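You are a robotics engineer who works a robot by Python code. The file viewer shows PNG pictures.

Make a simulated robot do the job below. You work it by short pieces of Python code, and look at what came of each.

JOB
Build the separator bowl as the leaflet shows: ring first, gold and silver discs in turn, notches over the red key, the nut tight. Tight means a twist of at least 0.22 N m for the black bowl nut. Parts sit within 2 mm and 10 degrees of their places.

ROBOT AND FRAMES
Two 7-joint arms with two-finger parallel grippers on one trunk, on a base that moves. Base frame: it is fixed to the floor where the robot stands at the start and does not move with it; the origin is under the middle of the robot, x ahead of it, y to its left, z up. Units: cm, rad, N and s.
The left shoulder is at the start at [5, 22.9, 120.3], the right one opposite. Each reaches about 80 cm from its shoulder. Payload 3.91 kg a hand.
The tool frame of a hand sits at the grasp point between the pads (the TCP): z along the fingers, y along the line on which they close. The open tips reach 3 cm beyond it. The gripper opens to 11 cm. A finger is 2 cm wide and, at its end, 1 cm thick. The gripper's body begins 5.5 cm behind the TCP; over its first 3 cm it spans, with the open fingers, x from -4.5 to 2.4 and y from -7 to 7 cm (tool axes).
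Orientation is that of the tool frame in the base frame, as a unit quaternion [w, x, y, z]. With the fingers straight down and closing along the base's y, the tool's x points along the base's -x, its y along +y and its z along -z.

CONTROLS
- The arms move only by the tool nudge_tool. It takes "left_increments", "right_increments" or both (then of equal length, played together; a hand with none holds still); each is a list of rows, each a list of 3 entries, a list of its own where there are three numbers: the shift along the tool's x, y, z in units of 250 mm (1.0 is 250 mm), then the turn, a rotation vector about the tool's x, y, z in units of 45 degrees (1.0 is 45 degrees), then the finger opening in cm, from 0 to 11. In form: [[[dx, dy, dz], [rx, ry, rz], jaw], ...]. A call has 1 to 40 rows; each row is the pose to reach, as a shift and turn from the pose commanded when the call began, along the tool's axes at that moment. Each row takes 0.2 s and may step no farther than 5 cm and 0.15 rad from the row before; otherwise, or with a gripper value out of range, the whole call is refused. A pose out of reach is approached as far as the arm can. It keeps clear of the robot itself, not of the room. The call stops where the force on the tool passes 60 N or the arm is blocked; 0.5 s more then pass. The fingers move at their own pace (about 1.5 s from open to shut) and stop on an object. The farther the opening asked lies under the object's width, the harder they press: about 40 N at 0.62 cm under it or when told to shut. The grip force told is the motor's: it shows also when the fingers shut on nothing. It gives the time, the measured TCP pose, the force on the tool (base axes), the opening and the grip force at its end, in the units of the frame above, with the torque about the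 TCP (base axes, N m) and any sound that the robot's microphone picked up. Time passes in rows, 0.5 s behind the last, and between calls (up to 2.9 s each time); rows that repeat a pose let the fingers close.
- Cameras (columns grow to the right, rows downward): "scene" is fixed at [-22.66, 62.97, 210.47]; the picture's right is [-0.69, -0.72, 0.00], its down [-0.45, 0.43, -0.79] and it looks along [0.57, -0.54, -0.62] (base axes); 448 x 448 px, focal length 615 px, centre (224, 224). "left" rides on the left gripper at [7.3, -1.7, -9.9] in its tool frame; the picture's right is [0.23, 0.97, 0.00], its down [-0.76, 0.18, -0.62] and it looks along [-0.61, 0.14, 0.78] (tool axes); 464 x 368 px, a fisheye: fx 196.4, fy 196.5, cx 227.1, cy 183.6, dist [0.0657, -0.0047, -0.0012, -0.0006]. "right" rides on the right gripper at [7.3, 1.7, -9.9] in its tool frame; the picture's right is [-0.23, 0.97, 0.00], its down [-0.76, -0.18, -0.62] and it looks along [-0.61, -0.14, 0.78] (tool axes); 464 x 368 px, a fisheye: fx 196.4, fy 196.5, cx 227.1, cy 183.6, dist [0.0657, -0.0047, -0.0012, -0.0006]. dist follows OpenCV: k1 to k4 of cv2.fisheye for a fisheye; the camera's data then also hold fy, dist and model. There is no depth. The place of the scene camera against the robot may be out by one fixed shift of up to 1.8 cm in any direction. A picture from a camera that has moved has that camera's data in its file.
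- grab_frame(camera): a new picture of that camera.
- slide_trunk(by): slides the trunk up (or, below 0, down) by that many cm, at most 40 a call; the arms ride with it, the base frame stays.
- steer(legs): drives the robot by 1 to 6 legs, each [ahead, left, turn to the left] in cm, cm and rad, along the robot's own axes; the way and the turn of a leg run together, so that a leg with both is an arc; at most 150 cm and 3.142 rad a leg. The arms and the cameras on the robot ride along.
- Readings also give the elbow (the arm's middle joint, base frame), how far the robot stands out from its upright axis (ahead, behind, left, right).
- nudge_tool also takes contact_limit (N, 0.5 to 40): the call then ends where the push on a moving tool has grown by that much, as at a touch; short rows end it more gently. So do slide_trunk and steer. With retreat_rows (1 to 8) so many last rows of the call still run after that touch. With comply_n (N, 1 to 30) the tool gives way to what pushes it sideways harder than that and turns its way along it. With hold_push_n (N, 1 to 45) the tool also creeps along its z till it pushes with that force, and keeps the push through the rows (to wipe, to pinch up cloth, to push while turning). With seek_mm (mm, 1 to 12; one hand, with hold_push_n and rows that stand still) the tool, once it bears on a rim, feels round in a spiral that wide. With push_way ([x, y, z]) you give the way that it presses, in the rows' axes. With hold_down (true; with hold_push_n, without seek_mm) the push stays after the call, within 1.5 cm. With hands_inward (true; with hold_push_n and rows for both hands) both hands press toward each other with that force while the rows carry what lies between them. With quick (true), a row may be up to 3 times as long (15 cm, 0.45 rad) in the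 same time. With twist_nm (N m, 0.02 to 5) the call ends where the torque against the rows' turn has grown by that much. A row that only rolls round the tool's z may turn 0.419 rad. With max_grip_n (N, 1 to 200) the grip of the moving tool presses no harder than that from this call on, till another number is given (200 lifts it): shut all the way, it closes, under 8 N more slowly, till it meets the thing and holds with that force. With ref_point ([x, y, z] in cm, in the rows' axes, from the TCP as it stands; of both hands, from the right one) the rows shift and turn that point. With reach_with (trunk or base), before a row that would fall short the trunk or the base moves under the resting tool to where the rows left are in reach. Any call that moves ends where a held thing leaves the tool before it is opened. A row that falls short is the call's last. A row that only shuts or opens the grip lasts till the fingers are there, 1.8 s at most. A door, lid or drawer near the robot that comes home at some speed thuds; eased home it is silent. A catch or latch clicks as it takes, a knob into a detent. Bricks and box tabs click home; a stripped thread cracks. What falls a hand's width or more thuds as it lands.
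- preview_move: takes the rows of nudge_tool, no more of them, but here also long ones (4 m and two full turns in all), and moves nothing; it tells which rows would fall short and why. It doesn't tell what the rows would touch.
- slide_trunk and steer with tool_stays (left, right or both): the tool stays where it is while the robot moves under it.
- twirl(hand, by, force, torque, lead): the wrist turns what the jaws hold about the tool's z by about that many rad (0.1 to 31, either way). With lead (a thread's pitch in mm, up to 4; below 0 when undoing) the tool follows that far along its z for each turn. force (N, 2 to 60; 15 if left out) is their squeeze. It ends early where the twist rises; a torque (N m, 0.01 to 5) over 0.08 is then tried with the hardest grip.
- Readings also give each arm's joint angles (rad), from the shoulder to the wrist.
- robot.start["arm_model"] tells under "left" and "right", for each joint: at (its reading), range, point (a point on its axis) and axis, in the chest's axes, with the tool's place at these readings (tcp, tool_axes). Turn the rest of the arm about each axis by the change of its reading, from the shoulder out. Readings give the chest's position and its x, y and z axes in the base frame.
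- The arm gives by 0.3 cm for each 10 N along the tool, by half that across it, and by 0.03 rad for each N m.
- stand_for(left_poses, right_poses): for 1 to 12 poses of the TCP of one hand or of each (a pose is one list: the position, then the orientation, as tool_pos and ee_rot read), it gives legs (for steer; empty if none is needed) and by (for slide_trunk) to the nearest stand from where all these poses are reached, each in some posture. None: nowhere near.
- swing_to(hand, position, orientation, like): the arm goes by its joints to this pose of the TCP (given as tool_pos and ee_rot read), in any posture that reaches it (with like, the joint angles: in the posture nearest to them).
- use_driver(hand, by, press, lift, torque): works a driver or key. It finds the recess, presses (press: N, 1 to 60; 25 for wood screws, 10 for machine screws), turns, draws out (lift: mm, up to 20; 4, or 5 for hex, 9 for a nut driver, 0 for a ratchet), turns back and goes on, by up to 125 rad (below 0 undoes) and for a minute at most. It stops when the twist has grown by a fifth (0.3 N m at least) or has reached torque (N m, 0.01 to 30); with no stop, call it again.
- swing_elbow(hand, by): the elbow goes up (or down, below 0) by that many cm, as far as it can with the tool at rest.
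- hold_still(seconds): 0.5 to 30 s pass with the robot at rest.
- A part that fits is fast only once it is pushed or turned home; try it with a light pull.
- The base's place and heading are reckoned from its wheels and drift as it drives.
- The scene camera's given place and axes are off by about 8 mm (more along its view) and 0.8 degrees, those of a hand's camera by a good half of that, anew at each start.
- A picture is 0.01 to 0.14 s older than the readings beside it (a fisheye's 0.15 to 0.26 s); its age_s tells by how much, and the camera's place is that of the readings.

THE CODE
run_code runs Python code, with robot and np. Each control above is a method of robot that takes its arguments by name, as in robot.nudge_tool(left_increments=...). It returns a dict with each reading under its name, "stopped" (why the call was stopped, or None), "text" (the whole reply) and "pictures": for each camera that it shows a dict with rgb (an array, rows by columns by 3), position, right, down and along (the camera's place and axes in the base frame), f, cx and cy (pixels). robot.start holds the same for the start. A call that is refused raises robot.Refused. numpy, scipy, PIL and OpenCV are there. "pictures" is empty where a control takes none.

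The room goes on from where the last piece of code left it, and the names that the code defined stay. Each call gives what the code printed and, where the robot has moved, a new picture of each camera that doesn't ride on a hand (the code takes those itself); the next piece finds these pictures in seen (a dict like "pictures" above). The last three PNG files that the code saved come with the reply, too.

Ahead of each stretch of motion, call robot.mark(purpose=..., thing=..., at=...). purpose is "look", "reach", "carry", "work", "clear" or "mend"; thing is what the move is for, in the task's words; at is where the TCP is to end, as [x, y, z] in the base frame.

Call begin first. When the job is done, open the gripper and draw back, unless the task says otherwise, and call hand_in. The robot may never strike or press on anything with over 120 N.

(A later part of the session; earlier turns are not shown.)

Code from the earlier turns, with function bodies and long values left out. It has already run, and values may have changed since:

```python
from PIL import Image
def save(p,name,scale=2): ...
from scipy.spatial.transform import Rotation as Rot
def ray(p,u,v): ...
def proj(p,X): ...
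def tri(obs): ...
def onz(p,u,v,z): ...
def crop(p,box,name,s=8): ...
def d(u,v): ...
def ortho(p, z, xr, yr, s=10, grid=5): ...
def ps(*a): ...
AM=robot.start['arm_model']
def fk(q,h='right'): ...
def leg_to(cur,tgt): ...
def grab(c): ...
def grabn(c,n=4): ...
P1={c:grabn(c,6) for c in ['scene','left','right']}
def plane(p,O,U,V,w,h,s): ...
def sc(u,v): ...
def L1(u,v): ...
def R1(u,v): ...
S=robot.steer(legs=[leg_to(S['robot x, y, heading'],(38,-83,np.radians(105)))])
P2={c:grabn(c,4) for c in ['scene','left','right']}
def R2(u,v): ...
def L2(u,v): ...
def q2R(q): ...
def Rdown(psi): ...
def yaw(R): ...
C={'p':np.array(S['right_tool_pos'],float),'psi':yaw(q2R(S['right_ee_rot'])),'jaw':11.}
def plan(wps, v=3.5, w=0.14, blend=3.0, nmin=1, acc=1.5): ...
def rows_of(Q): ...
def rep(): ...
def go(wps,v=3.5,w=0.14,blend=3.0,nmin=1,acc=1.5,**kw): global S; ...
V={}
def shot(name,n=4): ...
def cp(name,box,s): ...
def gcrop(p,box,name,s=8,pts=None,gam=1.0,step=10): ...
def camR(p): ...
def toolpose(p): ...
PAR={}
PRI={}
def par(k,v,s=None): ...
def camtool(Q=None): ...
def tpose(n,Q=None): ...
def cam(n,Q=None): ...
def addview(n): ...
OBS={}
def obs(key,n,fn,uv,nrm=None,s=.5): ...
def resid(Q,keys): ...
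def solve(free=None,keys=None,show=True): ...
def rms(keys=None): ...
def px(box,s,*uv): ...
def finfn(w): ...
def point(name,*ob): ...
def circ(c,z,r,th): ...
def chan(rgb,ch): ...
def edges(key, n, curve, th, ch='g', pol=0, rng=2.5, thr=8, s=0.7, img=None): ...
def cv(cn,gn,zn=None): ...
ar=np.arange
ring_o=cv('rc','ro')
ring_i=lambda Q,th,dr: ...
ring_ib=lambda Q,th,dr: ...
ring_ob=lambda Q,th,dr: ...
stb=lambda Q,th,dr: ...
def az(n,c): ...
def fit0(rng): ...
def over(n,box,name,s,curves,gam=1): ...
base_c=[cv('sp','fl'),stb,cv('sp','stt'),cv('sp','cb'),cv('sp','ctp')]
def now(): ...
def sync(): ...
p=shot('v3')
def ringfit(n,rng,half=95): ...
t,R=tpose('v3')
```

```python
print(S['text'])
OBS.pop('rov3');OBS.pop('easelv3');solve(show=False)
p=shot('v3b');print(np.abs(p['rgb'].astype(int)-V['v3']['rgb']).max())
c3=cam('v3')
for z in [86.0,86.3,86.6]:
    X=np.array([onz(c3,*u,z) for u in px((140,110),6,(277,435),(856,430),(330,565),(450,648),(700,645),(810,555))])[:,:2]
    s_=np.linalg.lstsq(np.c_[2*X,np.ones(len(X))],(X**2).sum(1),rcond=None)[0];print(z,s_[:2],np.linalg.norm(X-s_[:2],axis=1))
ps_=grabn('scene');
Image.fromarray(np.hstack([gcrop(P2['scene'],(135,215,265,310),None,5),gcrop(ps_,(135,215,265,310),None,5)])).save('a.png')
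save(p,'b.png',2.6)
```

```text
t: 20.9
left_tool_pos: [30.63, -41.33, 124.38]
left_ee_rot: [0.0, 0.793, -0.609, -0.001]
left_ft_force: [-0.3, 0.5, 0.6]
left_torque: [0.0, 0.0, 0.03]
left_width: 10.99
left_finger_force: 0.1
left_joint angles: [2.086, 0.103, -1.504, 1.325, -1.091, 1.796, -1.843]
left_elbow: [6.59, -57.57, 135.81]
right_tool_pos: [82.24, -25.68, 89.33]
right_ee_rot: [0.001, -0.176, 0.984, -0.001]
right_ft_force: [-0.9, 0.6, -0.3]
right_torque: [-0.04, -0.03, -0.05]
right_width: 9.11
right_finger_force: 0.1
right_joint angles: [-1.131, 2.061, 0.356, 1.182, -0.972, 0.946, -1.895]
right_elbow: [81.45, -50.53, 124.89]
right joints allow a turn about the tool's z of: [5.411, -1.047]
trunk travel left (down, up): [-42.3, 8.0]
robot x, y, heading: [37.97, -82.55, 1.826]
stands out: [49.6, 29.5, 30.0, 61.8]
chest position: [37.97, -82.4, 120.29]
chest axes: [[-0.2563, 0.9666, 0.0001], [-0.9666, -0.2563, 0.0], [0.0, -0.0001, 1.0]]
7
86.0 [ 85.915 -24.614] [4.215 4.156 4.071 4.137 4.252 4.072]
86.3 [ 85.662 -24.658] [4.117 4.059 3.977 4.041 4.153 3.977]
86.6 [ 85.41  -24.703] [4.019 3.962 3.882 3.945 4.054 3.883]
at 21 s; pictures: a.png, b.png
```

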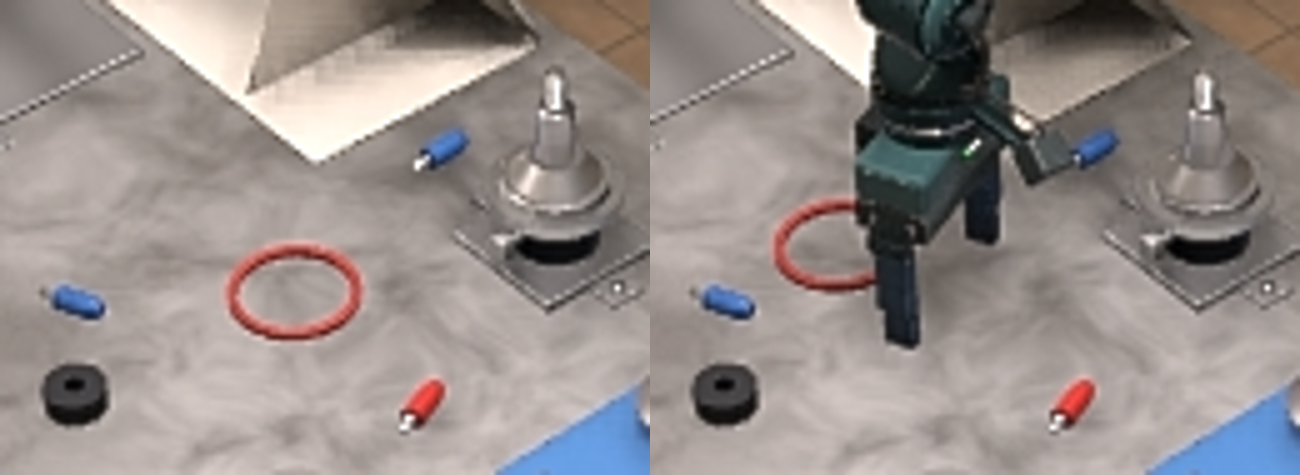

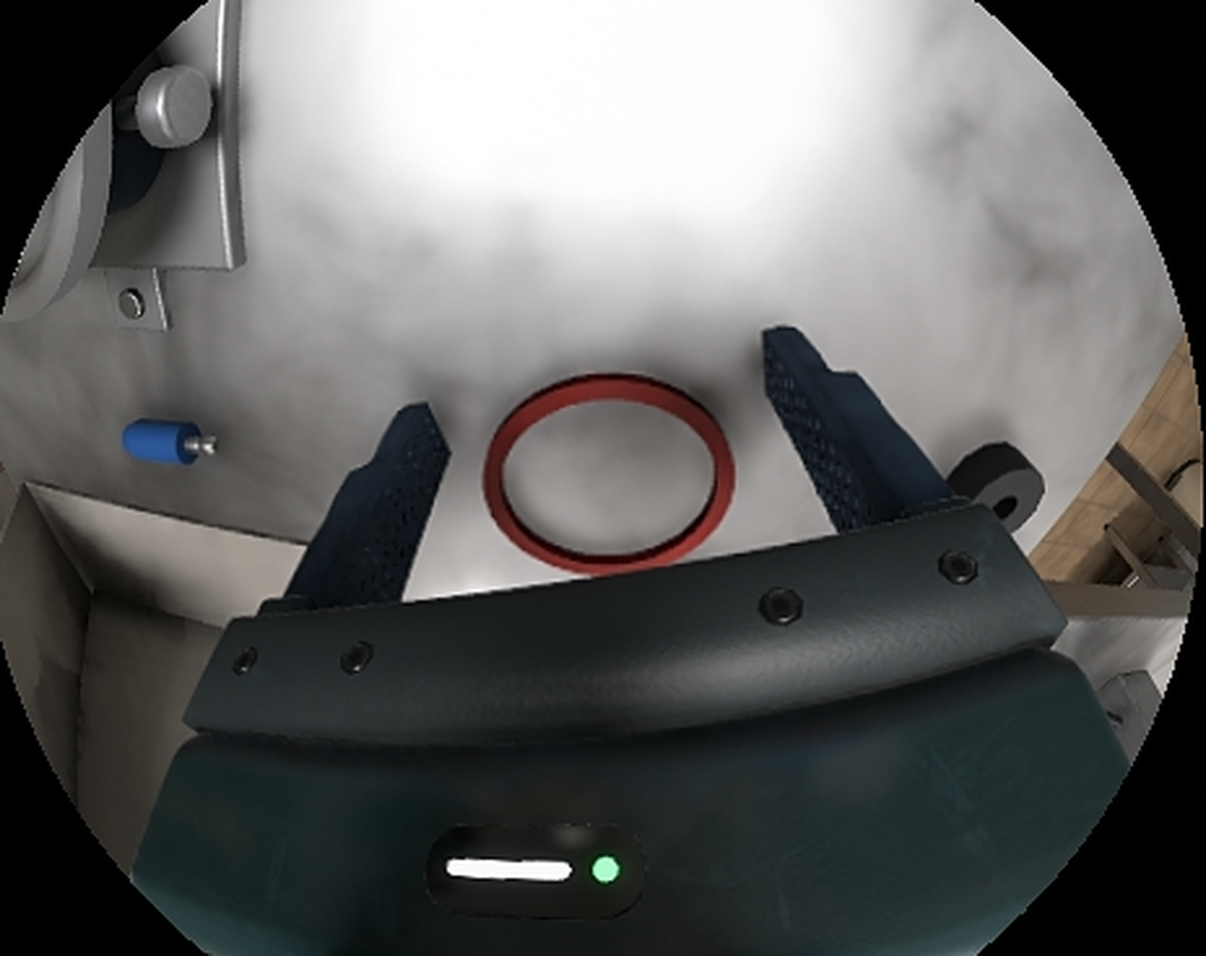

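```python
print(p['age_s'],ps_['age_s'])
robot.mark(purpose='mend',thing='ring',at=[float(x) for x in C['p']])
S=robot.hold_still(seconds=0.5);rep()
p=shot('v3c');save(p,'b.png',2.6);ps_=grabn('scene')
Image.fromarray(np.hstack([gcrop(P2['scene'],(115,215,265,310),None,4),gcrop(ps_,(115,215,265,310),None,4)])).save('a.png')
```

```text
0.225 0.085
t 21.4 stopped None pos [82.25, -25.68, 89.34] meas-cmd [ 0.28 -0.1  -0.01] yaw 200.17 cmd 200.00 tilt [ 0.133 -0.093]
  F [0.3, 0.0, 0.0] T [0.01, -0.01, -0.02] w 9.11 gf 0.1 q [-1.131, 2.061, 0.356, 1.18, -0.972, 0.946, -1.895] elbow [81.45, -50.53, 124.89] chest z 120.29
   {'left_mean force': [-0.12, -0.45, -0.23], 'right_mean force': [0.03, -0.14, -0.47]}
at 21 s; pictures: scene, b.png, a.png
```

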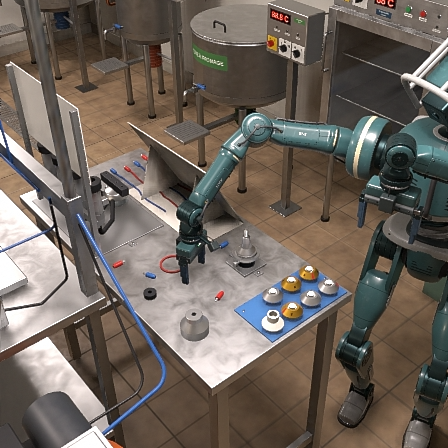

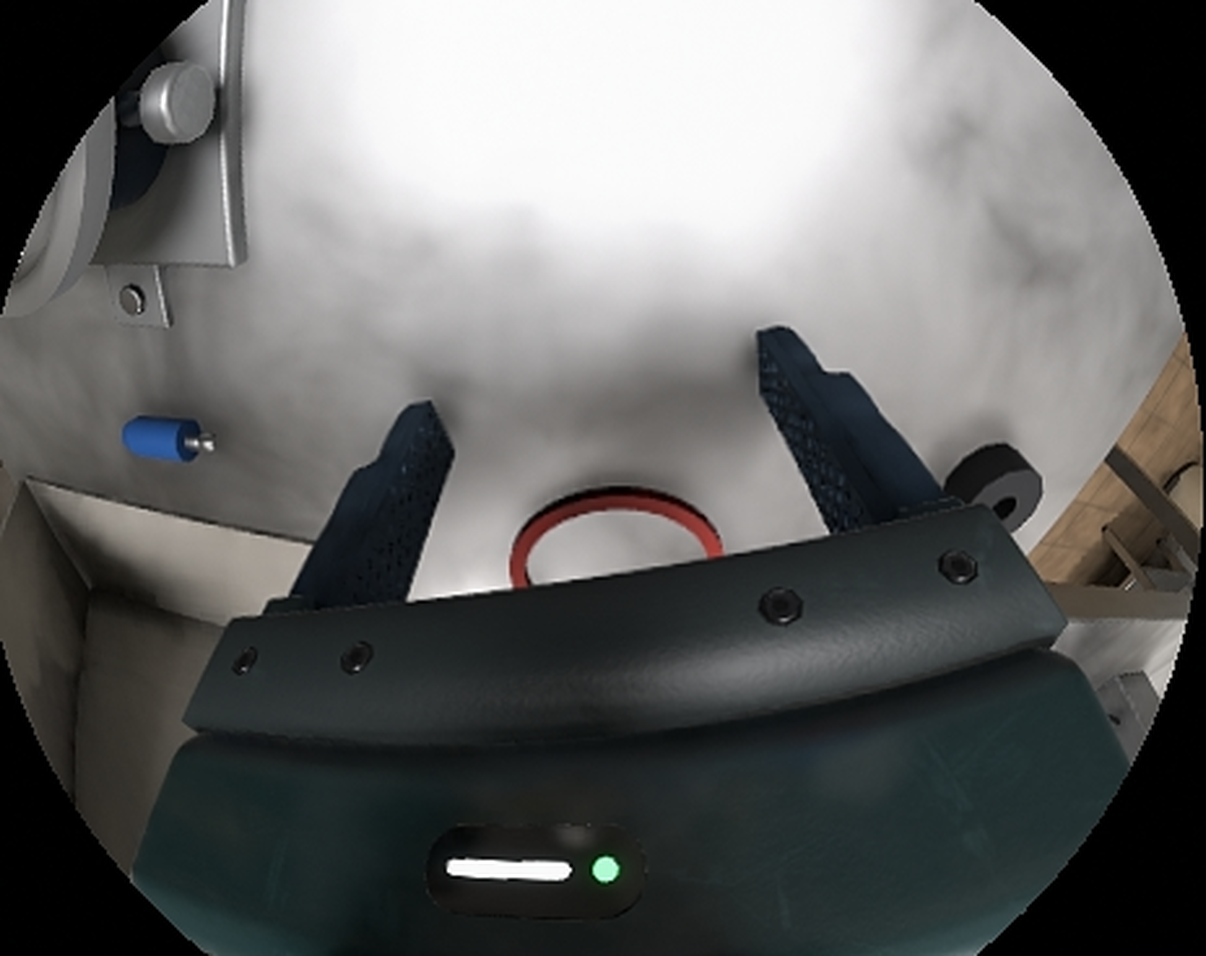

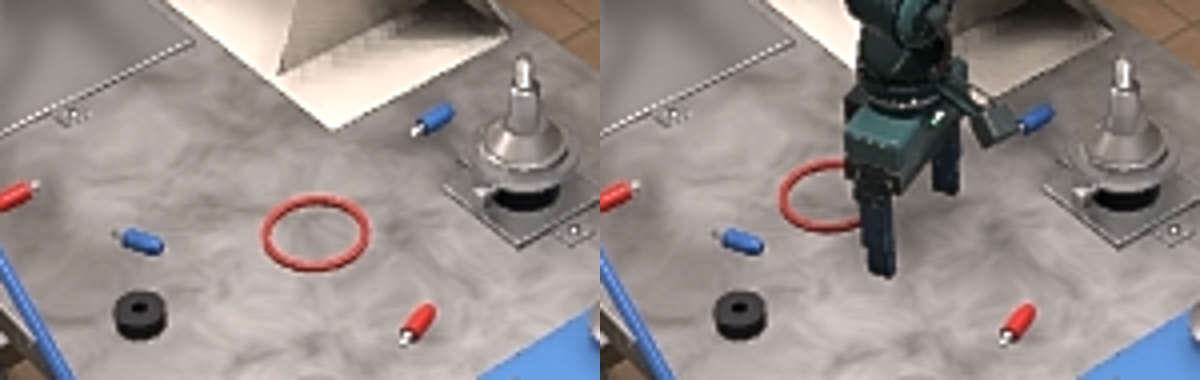

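```python
# pictures straight after a move lag a little: loosen those poses
for n in ['v1','v2','v3']: PRI['d'+n]=(np.zeros(6),np.array([.12]*3+[.002,.002,.005]))
addview('v3c');c3=cam('v3c')
obs('screwv3c','v3c',lambda Q:Q['screw'],px((0,0),2.6,(131,299)),s=.7)
X=np.array([onz(c3,*u,86.3) for u in px((0,0),2.6,(510,565),(722,552),(617,510))]);print(X)
par('rc2',[89.6,-23.7])
def rcv(cn,rk,zk,zi): return lambda Q,th,dr:circ(Q[cn],Q[zk][zi],Q[rk][0]+dr,th)
for rng in (6,3,1.8):
    a=az('v3c',PAR['rc2'])
    edges('r2i','v3c',rcv('rc2','ri','ro',1),a+ar(-55,56,8),'G',-1,rng,20)
    edges('r2ob','v3c',rcv('rc2','ro','rb',0),a+ar(-60,61,8),'G',1,rng,20)
    edges('r2o','v3c',rcv('rc2','ro','ro',1),a+np.array([-75,-70,75,85,95]),'G',1,rng,20)
    solve(['rc2'],[k for k in ['r2i','r2ob','r2o'] if k in OBS])
over('v3c',(140,110,330,235),'a.png',6,[rcv('rc2','ro','ro',1)],gam=.6)
def chest(): return np.array(S['chest position']),np.array(S['chest axes']).T
def elbow_for(tcp,sw):
    c,A=chest();sh=c+A@np.array([5,-22.9,0]);w=np.array(tcp)+[0,0,19];D=np.linalg.norm(w-sh);n=(w-sh)/D
    a=(31.07**2-30.07**2+D*D)/(2*D);r=np.sqrt(max(31.07**2-a*a,0));up=np.array([0,0,1.])-n*n[2];up/=np.linalg.norm(up);rt=np.cross(n,up)
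    if sw is None: e=np.array(S['right_elbow'])-sh;return np.degrees(np.arctan2(e@rt,e@up))
    return sh,sh+a*n+r*(np.cos(np.radians(sw))*up+np.sin(np.radians(sw))*rt),w
def segd(a,b,p):
    t=np.clip((p-a)@(b-a)/((b-a)@(b-a)),0,1);return np.linalg.norm(a+t*(b-a)-p)
print('corner',tri([(cam('v0'),*d(108,460)),(P1['scene'],*d(492,412))]))
EC=np.array([90.2,-38.2,112.]);print('swivel now',elbow_for(C['p'],None))
for sw in (0,20,40,60,80):
    sh,e,w=elbow_for(np.r_[PAR['rc2'],88.9],sw);print(sw,e,segd(e,w,EC),segd(sh,e,EC))
```

```text
[[ 89.723 -27.858  86.3  ]
 [ 88.015 -20.161  86.3  ]
 [ 86.43  -24.338  86.3  ]]
rc2 [ 89.751 -23.806] +- [0.02  0.023]
rc2 [ 89.749 -23.81 ] +- [0.019 0.022]
rc2 [ 89.748 -23.811] +- [0.018 0.022]
corner (array([ 90.766, -37.954, 111.457]), [0.6996910915085368, 0.6996910915085252])
swivel now 44.19030556399317
0 [ 75.618 -45.691 122.927] 8.521208352618611 19.701480865855714
20 [ 78.184 -47.488 122.387] 7.185471936838973 18.399671481388037
40 [ 80.313 -49.265 120.835] 5.794081599618476 17.269109138182007
60 [ 81.749 -50.807 118.455] 4.621907010697737 16.49348028630788
80 [ 82.318 -51.93  115.537] 4.138952995505534 16.221737349936205
at 21 s; pictures: a.png
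```

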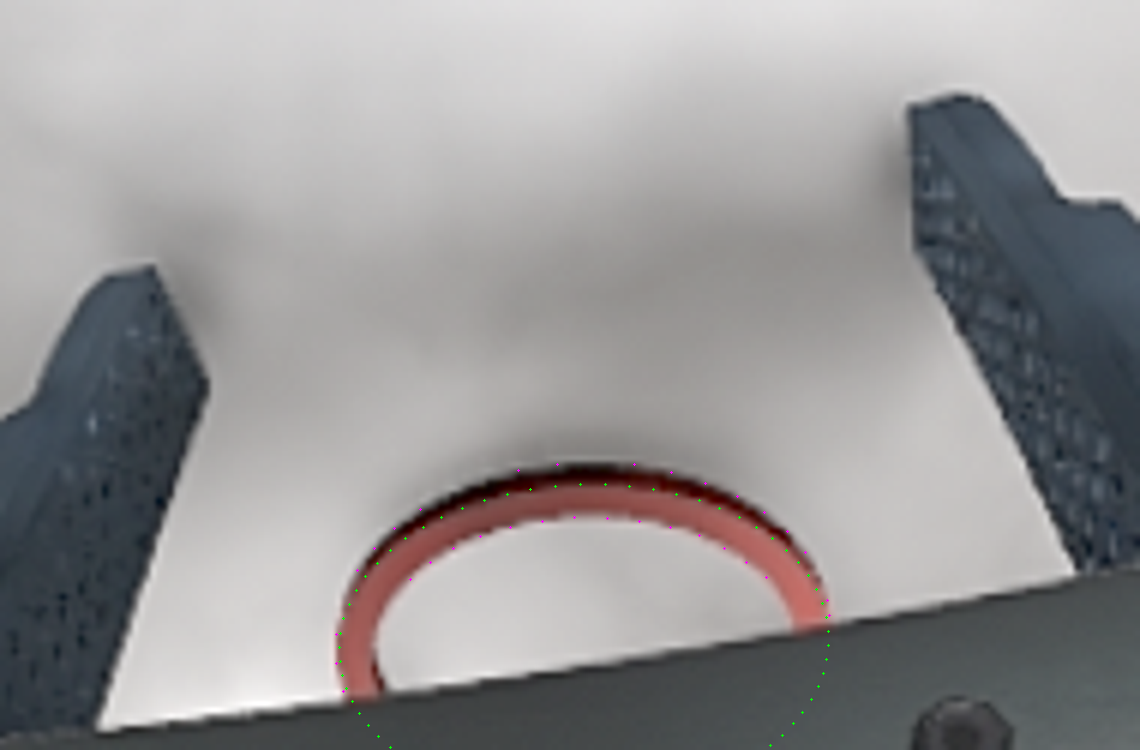

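```python
print('blue plug',onz(cam('v2'),*px((0,0),2.6,(780,500))[0],86.6))
robot.mark(purpose='mend',thing='ring',at=[89.75,-23.8,88.9])
S=robot.swing_elbow(hand='right',by=3.5);rep();print('swivel',elbow_for(C['p'],None))
_plan=plan
def plan(wps,v=3.5,w=0.14,blend=3.0,nmin=1,acc=1.5):
    Q=_plan(wps,v,w,blend,nmin,acc)
    if acc and len(Q)>1:   # ease out, so that the hand is at rest in the picture
        last=Q[-1].copy();Q[-1,:4]=last[:4]+0.06*(Q[-2,:4]-last[:4]);Q=np.vstack([Q,last])
    return Q
sync()
go([((86,-24.7,90.8),None,9.6),((89.75,-23.81,90.5),200,9.6)],v=2.5)
print('swivel',elbow_for(C['p'],None),segd(np.array(S['right_elbow']),C['p']+[0,0,19],EC))
p=shot('v4');save(p,'a.png',2.6);print(toolpose(p)[0])
```

```text
blue plug [ 88.543 -16.024  86.6  ]
t 22.5 stopped None pos [82.07, -25.61, 89.34] meas-cmd [ 0.1  -0.03 -0.01] yaw 200.28 cmd 200.00 tilt [ 0.246 -0.072]
  F [0.0, 0.3, 0.0] T [-0.01, -0.01, 0.04] w 9.11 gf 0.1 q [-1.072, 2.276, -0.028, 1.18, -0.501, 0.792, -2.112] elbow [77.07, -47.67, 128.45] chest z 120.32
swivel 20.813082742496952
sync [ 0.135 -0.01  -0.032] 0.38
Traceback (most recent call last):
  File "code23", line 12, in <module>
    go([((86,-24.7,90.8),None,9.6),((89.75,-23.81,90.5),200,9.6)],v=2.5)
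    ~~^^^^^^^^^^^^^^^^^^^^^^^^^^^^^^^^^^^^^^^^^^^^^^^^^^^^^^^^^^^^^^^^^^
  File "code10", line 48, in go
    if 'every row is in reach' not in pv: raise RuntimeError(pv)
                                          ^^^^^^^^^^^^^^^^^^^^^^
RuntimeError: right hand would fall short: row 4, 5, 6 (row 4: joint 1 at its end (1 is at the shoulder); short by 1.4 cm and 0.0 rad; another posture of the arm reaches the last pose; with reach_with the robot looks for a place from which the rows are in reach)
at 23 s; pictures: scene
```

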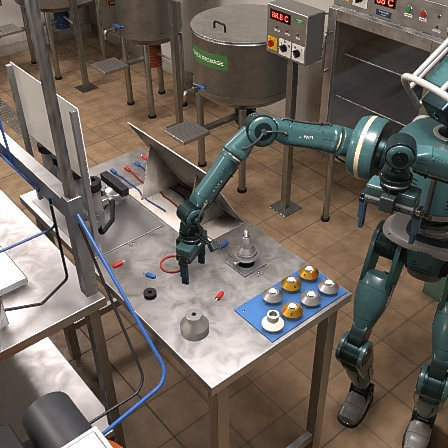

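```python
m_=AM['right'];AX=np.array(m_['axis']);AX/=np.linalg.norm(AX,axis=1)[:,None];PT=np.array(m_['point']);Q0=np.array(m_['at']);RG=np.array(m_['range'])
KK=[np.array([[0,-a[2],a[1]],[a[2],0,-a[0]],[-a[1],a[0],0]]) for a in AX]
def fkj(q):
    R=np.eye(3);t=np.zeros(3);P_=[];A_=[]
    for i in range(7):
        P_.append(R@PT[i]+t);A_.append(R@AX[i]);a=q[i]-Q0[i]
        Ri=np.eye(3)+np.sin(a)*KK[i]+(1-np.cos(a))*KK[i]@KK[i];t=R@(PT[i]-Ri@PT[i])+t;R=R@Ri
    x=R@np.array(m_['tcp'])+t;P_=np.array(P_);A_=np.array(A_)
    return x,R@np.array(m_['tool_axes']).T,P_,np.r_[np.cross(A_,x-P_).T/100,A_.T]
def Rz(a): return Rot.from_euler('z',a,degrees=True).as_matrix()
def sim(q,st,wps,lam=.01,n=20):
    c=np.array(st[:3]);A=Rz(st[3]);q=np.array(q,float);out=[]
    x,R,_,_=fkj(q);cur=np.r_[c+A@x,yaw(A@R)]
    for wp in wps:
        wp=np.array(wp,float);cl=99;err=0
        for s in np.linspace(0,1,n+1)[1:]:
            g=cur+(wp-cur)*s;xt=A.T@(g[:3]-c);Rt=A.T@Rdown(g[3])
            for it in range(4):
                x,R,P_,J=fkj(q);e=np.r_[(xt-x)/100,Rot.from_matrix(Rt@R.T).as_rotvec()]
                q=np.clip(q+J.T@np.linalg.solve(J@J.T+lam**2*np.eye(6),e),RG[:,0]+.02,RG[:,1]-.02)
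            W=c+P_@A.T;err=max(err,np.linalg.norm(e[:3])*100)
            cl=min(cl,min(min(segd(W[3],W[5],EC+[k,0,0]),segd(W[1],W[3],EC+[k,0,0])-1.5) for k in (0,3,6,9)))
        cur=wp;out.append((q.copy(),W[3],round(cl,1),round(err,1)))
    return out
for o in sim([0.101,1.944,0.482,2.227,-0.909,1.761,-2.344],(38,-82.35,120.3,104.85),[(73,-41.5,104,255),(78,-33,103,228),(81.7,-25.3,94,200),(82.1,-25.6,89.35,200)]): print(o)
```

```text
(array([-0.306,  1.254,  0.609,  2.116, -1.694,  1.967, -2.242]), array([ 87.939, -64.992, 111.636]), np.float64(18.0), np.float64(1.3))
(array([-0.285,  1.627,  0.29 ,  1.705, -1.517,  1.568, -1.999]), array([ 88.108, -61.32 , 121.971]), np.float64(13.9), np.float64(0.0))
(array([-1.003,  2.007,  0.412,  1.227, -1.091,  1.085, -1.827]), array([ 82.448, -52.312, 126.193]), np.float64(10.5), np.float64(0.0))
(array([-1.132,  2.043,  0.404,  1.179, -1.008,  0.961, -1.876]), array([ 81.581, -50.974, 124.922]), np.float64(9.2), np.float64(1.0))
at 23 s; pictures: none, as the robot has not moved
```

```python
def simbase(q,st0,st1,g,n=10):
    for s in np.linspace(0,1,n+1)[1:]:
        st=np.array(st0)+(np.array(st1)-st0)*s;o=sim(q,st,[g],n=2)[-1];q=o[0]
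    return q
SPx,SPy=74.2,-39.8
def trip(x,y,z,psi,zs): return [(x,y,z+6,psi),(x,y,z,psi),(x,y,z+6,psi),(SPx,SPy,104,220),(SPx,SPy,zs,220),(SPx,SPy,104,220)]
seq={'ring':[(89.75,-23.8,90.5,200)]+trip(89.75,-23.8,88.9,200,94)[1:],'g3':trip(57,-48.5,89.5,220,95),'s3':trip(50,-48,89.5,220,95),'top':trip(51,-26,92,220,98),'hood':trip(65,-10.5,92,200,97),'nut':trip(84.3,-10.5,89,200,100)}
st0=np.array([38,-82.35,120.3,104.85]);import time;t0=time.time()
for sx,sy,z,h in [(59,-66,120.3,115),(62,-67,120.3,120),(65,-68,120.3,120),(62,-70,120.3,125),(66,-68,116,120),(70,-65,120.3,120),(70,-65,120.3,130),(70,-65,116,130),(72,-63,120.3,125),(72,-63,120.3,135),(72,-63,116,135),(72,-63,116,125),(70,-63,124,135)]:
    c=np.array([sx,sy,z])-Rz(h)@[5,-22.9,0];st=np.r_[c,h]
    q=simbase(S['right_joint angles'],st0,st,(82.1,-25.6,89.35,200));s=''
    for k,w in seq.items():
        o=sim(q,st,w,n=8);q=o[-1][0];s+=' %s cl%.1f e%.1f/%.1f q1 %.2f;'%(k,min(x[2] for x in o),max(x[3] for x in o),o[1][3],o[1][0][0])
    print((sx,sy,z,h),c[:2].round(0),s)
print(time.time()-t0)
```

```text
(59, -66, 120.3, 115) [ 40. -80.]  ring cl7.7 e2.4/0.0 q1 -0.78; g3 cl16.2 e7.8/5.2 q1 -0.85; s3 cl16.0 e4.5/3.4 q1 -1.00; top cl16.8 e0.0/0.0 q1 -0.97; hood cl16.6 e6.4/6.4 q1 -1.13; nut cl15.2 e24.4/24.4 q1 -1.13;
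(62, -67, 120.3, 120) [ 45. -83.]  ring cl7.6 e2.9/0.0 q1 -0.68; g3 cl16.0 e5.4/5.1 q1 -0.85; s3 cl15.7 e1.7/0.0 q1 -1.00; top cl16.6 e0.0/0.0 q1 -1.01; hood cl15.7 e7.3/7.3 q1 -1.13; nut cl14.2 e12.8/12.8 q1 -1.13;
(65, -68, 120.3, 120) [ 48. -84.]  ring cl7.5 e2.5/0.0 q1 -0.75; g3 cl15.7 e2.3/1.9 q1 -0.90; s3 cl14.8 e0.2/0.1 q1 -1.07; top cl12.7 e5.5/0.0 q1 -1.13; hood cl11.3 e9.6/9.6 q1 -1.13; nut cl14.3 e12.1/12.1 q1 -1.13;
(62, -70, 120.3, 125) [ 46. -87.]  ring cl6.9 e2.3/0.0 q1 -0.75; g3 cl16.2 e5.1/4.6 q1 -0.85; s3 cl15.9 e2.0/0.1 q1 -0.91; top cl16.7 e0.0/0.0 q1 -1.02; hood cl16.6 e12.3/12.3 q1 -1.13; nut cl15.5 e62.0/62.0 q1 -1.13;
(66, -68, 116, 120) [ 49. -84.]  ring cl6.9 e2.3/0.0 q1 -0.57; g3 cl15.0 e2.7/2.6 q1 -0.71; s3 cl13.9 e0.3/0.1 q1 -0.92; top cl12.8 e0.3/0.0 q1 -1.02; hood cl14.2 e5.6/5.6 q1 -1.13; nut cl12.7 e11.2/11.2 q1 -1.13;
(70, -65, 120.3, 120) [ 53. -81.]  ring cl9.0 e2.7/0.0 q1 -0.66; g3 cl13.6 e3.7/2.0 q1 -1.08; s3 cl10.7 e4.4/4.4 q1 -1.13; top cl10.0 e2.5/1.5 q1 -1.13; hood cl2.4 e0.0/0.0 q1 0.99; nut cl1.1 e0.0/0.0 q1 0.79;
(70, -65, 120.3, 130) [ 56. -84.]  ring cl9.2 e4.3/0.0 q1 -0.43; g3 cl15.1 e3.8/2.0 q1 -0.96; s3 cl13.4 e1.0/0.2 q1 -1.12; top cl2.9 e2.0/0.0 q1 0.68; hood cl7.3 e4.6/4.6 q1 -1.13; nut cl1.5 e1.8/0.0 q1 0.55;
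(70, -65, 116, 130) [ 56. -84.]  ring cl8.4 e3.9/0.0 q1 -0.30; g3 cl14.1 e4.0/3.4 q1 -0.75; s3 cl11.0 e0.8/0.1 q1 -0.95; top cl2.1 e0.5/0.0 q1 0.83; hood cl3.2 e3.2/0.0 q1 0.90; nut cl0.9 e2.0/1.7 q1 -1.13;
(72, -63, 120.3, 125) [ 56. -80.]  ring cl10.0 e3.6/0.0 q1 -0.54; g3 cl12.8 e5.4/2.2 q1 -1.12; s3 cl7.2 e4.9/4.9 q1 -1.13; top cl5.2 e1.9/1.5 q1 -1.13; hood cl7.0 e4.0/4.0 q1 -1.13; nut cl10.6 e2.9/2.9 q1 -1.13;
(72, -63, 120.3, 135) [ 59. -83.]  ring cl10.2 e5.1/0.0 q1 -0.32; g3 cl14.7 e5.4/2.2 q1 -0.99; s3 cl13.2 e3.1/0.4 q1 -1.13; top cl2.4 e2.0/0.0 q1 -1.08; hood cl3.6 e2.6/2.6 q1 -1.13; nut cl1.6 e0.9/0.9 q1 -1.13;
(72, -63, 116, 135) [ 59. -83.]  ring cl9.3 e5.0/0.0 q1 -0.20; g3 cl13.4 e5.6/3.6 q1 -0.78; s3 cl0.1 e3.0/0.1 q1 -0.97; top cl0.4 e0.5/0.0 q1 0.79; hood cl1.3 e3.0/0.0 q1 0.76; nut cl0.7 e1.2/0.3 q1 -1.13;
(72, -63, 116, 125) [ 56. -80.]  ring cl9.1 e3.1/0.0 q1 -0.39; g3 cl11.6 e5.4/3.7 q1 -0.92; s3 cl5.6 e2.1/1.3 q1 -1.13; top cl5.3 e2.4/0.9 q1 -1.13; hood cl3.3 e3.1/2.0 q1 -1.13; nut cl1.5 e1.4/1.1 q1 -1.13;
(70, -63, 124, 135) [ 57. -83.]  ring cl10.5 e5.1/0.0 q1 -0.38; g3 cl16.2 e8.4/2.2 q1 -1.12; s3 cl15.7 e8.0/3.4 q1 -1.13; top cl16.8 e5.4/2.0 q1 -1.02; hood cl16.6 e3.2/3.2 q1 -1.13; nut cl2.2 e3.4/0.0 q1 0.19;
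3.731210947036743
at 23 s; pictures: none, as the robot has not moved
```

```python
qq=Q0.copy();qq[3]=2.49;W=fkj(qq)[2];print('min dist',np.linalg.norm(W[5]-W[1]));qq[3]=.1;W=fkj(qq)[2];print('max',np.linalg.norm(W[5]-W[1]))
def trip(x,y,z,psi,zs): return [(x,y,z+5,psi),(x,y,z,psi),(x,y,z+5,psi),(SPx-4,SPy,103.5,220),(SPx,SPy,103.5,220),(SPx,SPy,zs,220),(SPx,SPy,103.5,220)]
seq={'ring':[(89.75,-23.8,90.5,200)]+trip(89.75,-23.8,88.9,200,94)[1:],'g3':trip(57,-48.5,89.5,220,95),'s3':trip(50,-48,89.5,220,95),'g1':trip(51,-33,89.5,220,95),'top':trip(51,-26,92,220,98)}
def marg(o):
    qs=np.array([x[0] for x in o]);m=np.minimum(qs-RG[:,0],RG[:,1]-qs).min(0);return '%d:%.2f'%(m.argmin()+1,m.min())
for sx,sy in [(59,-72),(62,-73),(66,-73),(70,-72)]:
  for z in (116,120.3,124):
   for h in (115,125,135,145):
    c=np.array([sx,sy,z])-Rz(h)@[5,-22.9,0];st=np.r_[c,h]
    q=simbase(S['right_joint angles'],st0,st,(82.1,-25.6,89.35,200));s=''
    for k,w in seq.items():
        o=sim(q,st,w,n=8);q=o[-1][0];s+=' %s cl%.1f e%.1f %s;'%(k,min(x[2] for x in o),max(x[3] for x in o),marg(o))
    print((sx,sy,z,h),c[:2].round(0),s)
```

```text
min dist 23.33832319705475
max 61.13248451022649
(59, -72, 116, 115) [ 40. -86.]  ring cl6.7 e0.3 2:0.02; g3 cl16.1 e1.4 2:0.02; s3 cl15.8 e0.3 2:0.02; g1 cl15.6 e0.0 2:0.18; top cl16.3 e0.0 1:0.12;
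(59, -72, 116, 125) [ 43. -89.]  ring cl6.4 e2.1 2:0.02; g3 cl16.1 e1.7 2:0.02; s3 cl16.0 e0.3 2:0.02; g1 cl15.9 e0.0 2:0.24; top cl16.6 e0.0 1:0.23;
(59, -72, 116, 135) [ 46. -92.]  ring cl6.8 e5.0 2:0.02; g3 cl16.2 e1.4 2:0.02; s3 cl16.1 e0.1 2:0.02; g1 cl16.1 e0.0 2:0.11; top cl16.7 e0.0 2:0.15;
(59, -72, 116, 145) [ 50. -94.]  ring cl7.9 e7.4 2:0.02; g3 cl16.1 e1.6 2:0.02; s3 cl16.0 e0.5 2:0.02; g1 cl16.0 e0.2 2:0.02; top cl16.8 e0.0 2:0.02;
(59, -72, 120.3, 115) [ 40. -86.]  ring cl8.2 e5.7 1:0.02; g3 cl16.2 e4.1 2:0.02; s3 cl15.9 e1.7 2:0.02; g1 cl15.8 e0.0 1:0.11; top cl16.6 e0.4 1:0.02;
(59, -72, 120.3, 125) [ 43. -89.]  ring cl7.1 e0.6 1:0.02; g3 cl16.2 e4.3 2:0.02; s3 cl16.1 e2.7 2:0.02; g1 cl16.0 e0.0 1:0.21; top cl16.8 e0.0 1:0.10;
(59, -72, 120.3, 135) [ 46. -92.]  ring cl6.7 e3.3 2:0.02; g3 cl16.2 e3.7 2:0.02; s3 cl16.2 e3.6 2:0.02; g1 cl16.1 e0.0 2:0.15; top cl16.8 e0.0 2:0.18;
(59, -72, 120.3, 145) [ 50. -94.]  ring cl8.2 e4.3 2:0.02; g3 cl16.2 e2.4 2:0.02; s3 cl16.2 e3.4 2:0.02; g1 cl16.2 e0.0 2:0.04; top cl16.8 e0.0 2:0.05;
(59, -72, 124, 115) [ 40. -86.]  ring cl10.5 e11.8 1:0.02; g3 cl16.2 e5.5 2:0.02; s3 cl16.2 e5.1 2:0.02; g1 cl16.0 e2.0 2:0.02; top cl16.8 e2.6 1:0.02;
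(59, -72, 124, 125) [ 43. -89.]  ring cl9.1 e10.0 1:0.02; g3 cl16.2 e4.1 2:0.02; s3 cl16.2 e5.3 2:0.02; g1 cl16.2 e2.5 2:0.02; top cl16.8 e0.0 1:0.06;
(59, -72, 124, 135) [ 46. -92.]  ring cl5.3 e0.9 2:0.02; g3 cl16.2 e2.1 2:0.02; s3 cl16.2 e4.2 2:0.02; g1 cl16.2 e2.5 2:0.02; top cl16.8 e0.0 2:0.08;
(59, -72, 124, 145) [ 50. -94.]  ring cl8.1 e1.3 2:0.02; g3 cl16.2 e1.0 2:0.02; s3 cl16.2 e2.8 2:0.02; g1 cl16.2 e1.5 2:0.02; top cl16.8 e0.3 2:0.02;
(62, -73, 116, 115) [ 43. -87.]  ring cl6.1 e0.5 2:0.02; g3 cl15.7 e1.0 2:0.02; s3 cl15.2 e0.1 2:0.02; g1 cl14.9 e0.0 2:0.14; top cl15.6 e0.4 1:0.07;
(62, -73, 116, 125) [ 46. -90.]  ring cl5.9 e1.7 2:0.02; g3 cl15.9 e1.4 2:0.02; s3 cl15.7 e0.1 2:0.02; g1 cl15.5 e0.0 2:0.25; top cl16.1 e0.0 1:0.14;
(62, -73, 116, 135) [ 49. -93.]  ring cl6.1 e4.1 2:0.02; g3 cl16.0 e1.4 2:0.02; s3 cl15.9 e0.1 2:0.02; g1 cl15.8 e0.0 2:0.17; top cl16.5 e0.0 2:0.23;
(62, -73, 116, 145) [ 53. -95.]  ring cl7.1 e6.4 2:0.02; g3 cl16.1 e0.8 2:0.02; s3 cl16.0 e0.0 2:0.02; g1 cl16.0 e0.0 2:0.04; top cl16.7 e0.0 2:0.08;
(62, -73, 120.3, 115) [ 43. -87.]  ring cl7.6 e4.7 1:0.02; g3 cl15.8 e2.0 2:0.02; s3 cl15.3 e0.1 2:0.02; g1 cl15.0 e0.0 1:0.02; top cl16.3 e3.6 1:0.02;
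(62, -73, 120.3, 125) [ 46. -90.]  ring cl6.5 e0.3 2:0.02; g3 cl16.1 e3.9 2:0.02; s3 cl15.8 e0.7 2:0.02; g1 cl15.6 e0.0 1:0.12; top cl16.3 e0.3 1:0.02;
(62, -73, 120.3, 135) [ 49. -93.]  ring cl6.2 e2.7 2:0.02; g3 cl16.2 e3.5 2:0.02; s3 cl16.0 e1.9 2:0.02; g1 cl15.9 e0.0 2:0.21; top cl16.7 e0.0 1:0.11;
(62, -73, 120.3, 145) [ 53. -95.]  ring cl7.4 e4.1 2:0.02; g3 cl16.2 e2.9 2:0.02; s3 cl16.1 e2.7 2:0.02; g1 cl16.1 e0.0 2:0.10; top cl16.8 e0.1 2:0.12;
(62, -73, 124, 115) [ 43. -87.]  ring cl10.4 e10.8 1:0.02; g3 cl16.2 e4.9 2:0.02; s3 cl15.4 e2.5 1:0.02; g1 cl15.6 e3.1 1:0.02; top cl16.7 e4.8 1:0.02;
(62, -73, 124, 125) [ 46. -90.]  ring cl8.6 e8.4 1:0.02; g3 cl16.2 e4.3 2:0.02; s3 cl16.2 e3.3 2:0.02; g1 cl16.2 e0.5 2:0.02; top cl16.8 e1.6 1:0.02;
(62, -73, 124, 135) [ 49. -93.]  ring cl7.0 e4.1 1:0.02; g3 cl16.2 e3.1 2:0.02; s3 cl16.2 e3.5 2:0.02; g1 cl16.2 e0.2 2:0.02; top cl16.8 e0.0 1:0.08;
(62, -73, 124, 145) [ 53. -95.]  ring cl7.3 e1.5 2:0.02; g3 cl16.2 e1.3 2:0.02; s3 cl16.2 e3.4 2:0.02; g1 cl16.2 e0.0 2:0.03; top cl16.8 e0.0 2:0.04;
(66, -73, 116, 115) [ 47. -87.]  ring cl5.6 e0.9 2:0.02; g3 cl14.8 e0.7 2:0.02; s3 cl13.6 e0.3 2:0.02; g1 cl12.9 e0.4 6:0.04; top cl11.9 e0.8 6:0.06;
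(66, -73, 116, 125) [ 50. -90.]  ring cl5.5 e1.7 2:0.02; g3 cl15.4 e1.0 2:0.02; s3 cl14.8 e0.0 2:0.02; g1 cl14.3 e0.0 1:0.16; top cl13.0 e2.3 6:0.02;
(66, -73, 116, 135) [ 53. -93.]  ring cl5.8 e3.4 2:0.02; g3 cl15.7 e1.2 2:0.02; s3 cl15.4 e0.1 2:0.02; g1 cl15.1 e0.0 2:0.24; top cl15.6 e0.0 1:0.16;
(66, -73, 116, 145) [ 57. -95.]  ring cl6.6 e5.6 2:0.02; g3 cl15.9 e0.9 2:0.02; s3 cl15.8 e0.1 2:0.02; g1 cl15.5 e0.0 2:0.09; top cl16.2 e0.0 2:0.14;
(66, -73, 120.3, 115) [ 47. -87.]  ring cl6.6 e1.0 1:0.02; g3 cl15.0 e1.2 2:0.02; s3 cl13.5 e0.5 2:0.02; g1 cl13.5 e0.0 6:0.04; top cl13.1 e0.9 6:0.09;
(66, -73, 120.3, 125) [ 50. -90.]  ring cl6.2 e1.3 2:0.02; g3 cl15.6 e2.0 2:0.02; s3 cl15.0 e0.1 2:0.02; g1 cl14.6 e0.0 1:0.03; top cl11.9 e1.1 6:0.02;
(66, -73, 120.3, 135) [ 53. -93.]  ring cl6.2 e2.7 2:0.02; g3 cl15.8 e3.0 2:0.02; s3 cl15.6 e0.1 2:0.02; g1 cl15.3 e0.0 1:0.14; top cl16.3 e0.0 1:0.02;
(66, -73, 120.3, 145) [ 57. -95.]  ring cl7.0 e4.0 2:0.02; g3 cl16.1 e3.1 2:0.02; s3 cl15.9 e0.9 2:0.02; g1 cl15.7 e0.0 2:0.15; top cl16.6 e0.4 1:0.14;
(66, -73, 124, 115) [ 47. -87.]  ring cl9.3 e7.8 1:0.02; g3 cl15.3 e2.0 2:0.02; s3 cl14.0 e4.1 1:0.02; g1 cl14.3 e5.7 1:0.02; top cl15.9 e7.9 1:0.02;
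(66, -73, 124, 125) [ 50. -90.]  ring cl7.6 e4.2 1:0.02; g3 cl16.2 e3.9 2:0.02; s3 cl15.2 e2.4 2:0.02; g1 cl15.3 e3.2 1:0.02; top cl16.8 e4.7 1:0.02;
(66, -73, 124, 135) [ 53. -93.]  ring cl6.5 e1.2 2:0.02; g3 cl16.2 e3.7 2:0.02; s3 cl15.8 e3.1 2:0.02; g1 cl15.6 e0.5 1:0.02; top cl16.7 e3.4 1:0.02;
(66, -73, 124, 145) [ 57. -95.]  ring cl7.2 e2.0 2:0.02; g3 cl16.2 e2.8 2:0.02; s3 cl16.1 e3.3 2:0.02; g1 cl16.1 e0.0 1:0.15; top cl16.8 e0.0 1:0.04;
(70, -72, 116, 115) [ 51. -86.]  ring cl5.9 e1.0 2:0.02; g3 cl12.6 e0.5 2:0.02; s3 cl11.3 e1.0 1:0.02; g1 cl11.3 e1.3 1:0.02; top cl11.7 e3.8 1:0.02;
(70, -72, 116, 125) [ 54. -89.]  ring cl5.9 e1.6 2:0.02; g3 cl14.2 e0.7 2:0.02; s3 cl12.8 e0.2 2:0.02; g1 cl9.6 e1.0 6:0.04; top cl11.4 e0.9 1:0.02;
(70, -72, 116, 135) [ 57. -92.]  ring cl6.1 e2.8 2:0.02; g3 cl15.0 e0.8 2:0.02; s3 cl14.4 e0.0 2:0.02; g1 cl13.7 e0.0 1:0.19; top cl13.3 e0.1 1:0.09;
(70, -72, 116, 145) [ 61. -94.]  ring cl6.7 e4.7 2:0.02; g3 cl15.4 e0.8 2:0.02; s3 cl15.1 e0.1 2:0.02; g1 cl14.7 e0.0 2:0.15; top cl13.1 e0.0 1:0.21;
(70, -72, 120.3, 115) [ 51. -86.]  ring cl6.7 e1.1 2:0.02; g3 cl12.9 e0.8 2:0.02; s3 cl11.7 e4.1 1:0.02; g1 cl11.5 e5.0 1:0.02; top cl11.9 e7.2 1:0.02;
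(70, -72, 120.3, 125) [ 54. -89.]  ring cl6.7 e1.8 2:0.02; g3 cl14.6 e1.3 2:0.02; s3 cl13.3 e0.4 2:0.02; g1 cl10.2 e0.5 6:0.02; top cl12.1 e2.9 1:0.02;
(70, -72, 120.3, 135) [ 57. -92.]  ring cl6.8 e2.9 2:0.02; g3 cl15.3 e1.8 2:0.02; s3 cl14.8 e0.1 2:0.02; g1 cl14.2 e0.0 1:0.05; top cl7.8 e2.3 6:0.16;
(70, -72, 120.3, 145) [ 61. -94.]  ring cl7.3 e4.1 2:0.02; g3 cl15.7 e2.5 2:0.02; s3 cl15.5 e0.1 2:0.02; g1 cl15.1 e0.0 1:0.18; top cl8.4 e1.7 6:0.02;
(70, -72, 124, 115) [ 51. -86.]  ring cl8.3 e3.8 1:0.02; g3 cl13.6 e1.9 1:0.02; s3 cl12.4 e7.7 1:0.02; g1 cl12.0 e8.6 1:0.02; top cl14.5 e10.4 1:0.02;
(70, -72, 124, 125) [ 54. -89.]  ring cl7.3 e1.6 2:0.02; g3 cl15.0 e2.2 2:0.02; s3 cl13.6 e3.4 1:0.02; g1 cl14.6 e4.4 1:0.02; top cl16.3 e6.2 1:0.02;
(70, -72, 124, 135) [ 57. -92.]  ring cl7.2 e2.2 2:0.02; g3 cl16.2 e3.5 2:0.02; s3 cl15.1 e2.1 2:0.02; g1 cl15.0 e3.0 1:0.02; top cl16.7 e4.4 1:0.02;
(70, -72, 124, 145) [ 61. -94.]  ring cl7.7 e2.6 2:0.02; g3 cl16.2 e3.4 2:0.02; s3 cl15.7 e2.8 2:0.02; g1 cl15.4 e0.0 1:0.03; top cl16.5 e3.0 1:0.02;
at 23 s; pictures: none, as the robot has not moved
```

```python
for cx,cy,h in [(38,-82.35,116),(38,-82.35,119),(38,-82.35,122),(38,-82.35,125),(40,-81,115),(40,-81,118),(41,-82,120)]:
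    st=np.array([cx,cy,120.3,h])
    q=simbase(S['right_joint angles'],st0,st,(82.1,-25.6,89.35,200))
    o=sim(q,st,[(89.75,-23.8,90.5,200),(89.75,-23.8,88.9,200),(86,-26,97,200),(80,-32,103.5,215),(SPx,SPy,103.5,230),(SPx,SPy,94,230)],n=8)
    print(st,q)
    for i in (1,4,5): print('    ',o[i])
```

```text
[ 38.   -82.35 120.3  116.  ] [-0.717  2.062 -0.409  1.308 -0.551  0.73  -2.128]
     (array([-0.985,  1.915, -0.146,  0.906, -0.512,  0.936, -2.343]), array([ 78.509, -46.365, 124.289]), np.float64(7.7), np.float64(0.0))
     (array([ 0.054,  2.543, -0.914,  2.122, -0.672,  0.67 , -2.425]), array([ 73.323, -59.677, 145.046]), np.float64(16.0), np.float64(0.0))
     (array([-0.233,  2.359, -0.875,  2.094, -0.789,  0.379, -2.318]), array([ 74.346, -52.296, 140.35 ]), np.float64(16.1), np.float64(0.0))
[ 38.   -82.35 120.3  119.  ] [-0.592  2.028 -0.561  1.33  -0.535  0.713 -2.155]
     (array([-0.792,  1.842, -0.307,  0.928, -0.564,  0.934, -2.339]), array([ 78.554, -46.33 , 124.369]), np.float64(7.7), np.float64(0.0))
     (array([ 0.085,  2.546, -1.023,  2.136, -0.626,  0.645, -2.496]), array([ 72.552, -58.634, 145.002]), np.float64(16.0), np.float64(1.0))
     (array([-0.175,  2.362, -0.994,  2.108, -0.735,  0.352, -2.395]), array([ 73.433, -51.597, 140.648]), np.float64(16.1), np.float64(0.0))
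[ 38.   -82.35 120.3  122.  ] [-0.467  2.008 -0.727  1.346 -0.496  0.695 -2.2  ]
     (array([-0.545,  1.801, -0.568,  0.942, -0.559,  0.926, -2.359]), array([ 78.16 , -45.976, 124.576]), np.float64(7.9), np.float64(0.0))
     (array([ 0.113,  2.546, -1.13 ,  2.147, -0.58 ,  0.624, -2.57 ]), array([ 71.773, -57.514, 144.89 ]), np.float64(16.0), np.float64(2.0))
     (array([-0.111,  2.362, -1.115,  2.117, -0.69 ,  0.333, -2.467]), array([ 72.656, -51.036, 140.849]), np.float64(16.1), np.float64(0.9))
[ 38.   -82.35 120.3  125.  ] [-0.352  1.999 -0.896  1.358 -0.437  0.677 -2.258]
     (array([-0.344,  1.797, -0.849,  0.949, -0.466,  0.905, -2.419]), array([ 77.135, -45.052, 125.028]), np.float64(8.5), np.float64(0.0))
     (array([ 0.14 ,  2.546, -1.234,  2.155, -0.538,  0.609, -2.643]), array([ 70.963, -56.431, 144.762]), np.float64(16.0), np.float64(3.0))
     (array([-0.045,  2.363, -1.236,  2.122, -0.645,  0.319, -2.542]), array([ 71.924, -50.555, 140.988]), np.float64(16.1), np.float64(1.7))
[ 40.  -81.  120.3 115. ] [-0.706  2.122 -0.422  1.42  -0.557  0.664 -2.069]
     (array([-0.845,  1.959, -0.269,  1.072, -0.549,  0.854, -2.264]), array([ 80.745, -45.801, 126.314]), np.float64(7.6), np.float64(0.0))
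     (array([ 0.045,  2.546, -0.857,  2.201, -0.704,  0.642, -2.34 ]), array([ 75.438, -58.67 , 145.145]), np.float64(16.0), np.float64(0.9))
     (array([-0.289,  2.406, -0.81 ,  2.171, -0.841,  0.324, -2.21 ]), array([ 75.258, -50.667, 141.018]), np.float64(16.1), np.float64(0.1))
[ 40.  -81.  120.3 118. ] [-0.595  2.087 -0.56   1.443 -0.546  0.647 -2.095]
     (array([-0.672,  1.906, -0.444,  1.094, -0.565,  0.846, -2.274]), array([ 80.565, -45.546, 126.526]), np.float64(7.7), np.float64(0.0))
     (array([ 0.096,  2.546, -0.965,  2.218, -0.691,  0.628, -2.385]), array([ 74.971, -58.021, 145.037]), np.float64(16.0), np.float64(1.6))
     (array([-0.215,  2.393, -0.93 ,  2.187, -0.841,  0.309, -2.242]), array([ 74.819, -50.274, 141.18 ]), np.float64(16.1), np.float64(0.6))
[ 41.  -82.  120.3 120. ] [-0.571  2.078 -0.596  1.438 -0.533  0.647 -2.092]
     (array([-0.624,  1.895, -0.501,  1.092, -0.555,  0.845, -2.268]), array([ 80.72 , -45.6  , 126.539]), np.float64(7.7), np.float64(0.0))
     (array([ 0.097,  2.546, -0.983,  2.215, -0.677,  0.625, -2.378]), array([ 75.184, -57.844, 145.022]), np.float64(16.0), np.float64(1.8))
     (array([-0.206,  2.392, -0.95 ,  2.184, -0.825,  0.307, -2.237]), array([ 74.885, -50.25 , 141.187]), np.float64(16.1), np.float64(0.7))
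at 23 s; pictures: none, as the robot has not moved
```

```python
S=robot.steer(legs=[[0,0,float(np.radians(15.5))]],tool_stays='right');rep();print(S['robot x, y, heading'],'swivel',elbow_for(C['p'],None))
sync()
go([((86,-24.7,91.3),None,9.6),((89.75,-23.81,91.2),200,9.6)],v=2.5)
print('swivel',elbow_for(C['p'],None),segd(np.array(S['right_elbow']),C['p']+[0,0,19],EC))
p=shot('v4');save(p,'a.png',2.6);print(toolpose(p)[0])
```

```text
t 25.3 stopped None pos [82.04, -25.56, 89.35] meas-cmd [-0.065  0.03   0.032] yaw 200.28 cmd 200.38 tilt [-0.173  0.318]
  F [0.2, 0.1, 0.1] T [0.02, -0.03, 0.0] w 9.11 gf 0.1 q [-0.515, 2.011, -0.646, 1.342, -0.532, 0.703, -2.173] elbow [76.11, -45.51, 130.07] chest z 120.28
[37.89, -82.27, 2.106] swivel 20.00105404405467
sync [-0.094 -0.002 -0.094] -0.06
t 26.7 stopped None pos [89.78, -23.69, 91.4] meas-cmd [0.03 0.12 0.2 ] yaw 200.28 cmd 200.00 tilt [-0.173  0.318]
  F [-0.1, 0.4, 0.0] T [0.0, 0.02, 0.02] w 9.55 gf 0.2 q [-0.497, 1.859, -0.585, 0.979, -0.56, 0.951, -2.349] elbow [78.67, -46.89, 126.2] chest z 120.28
   {"right joints allow a turn about the tool's z of": [5.76, -0.698]}
swivel 27.899657765529422 8.456764981548435
[ 89.791 -23.822  91.262]
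at 27 s; pictures: scene, a.png
```

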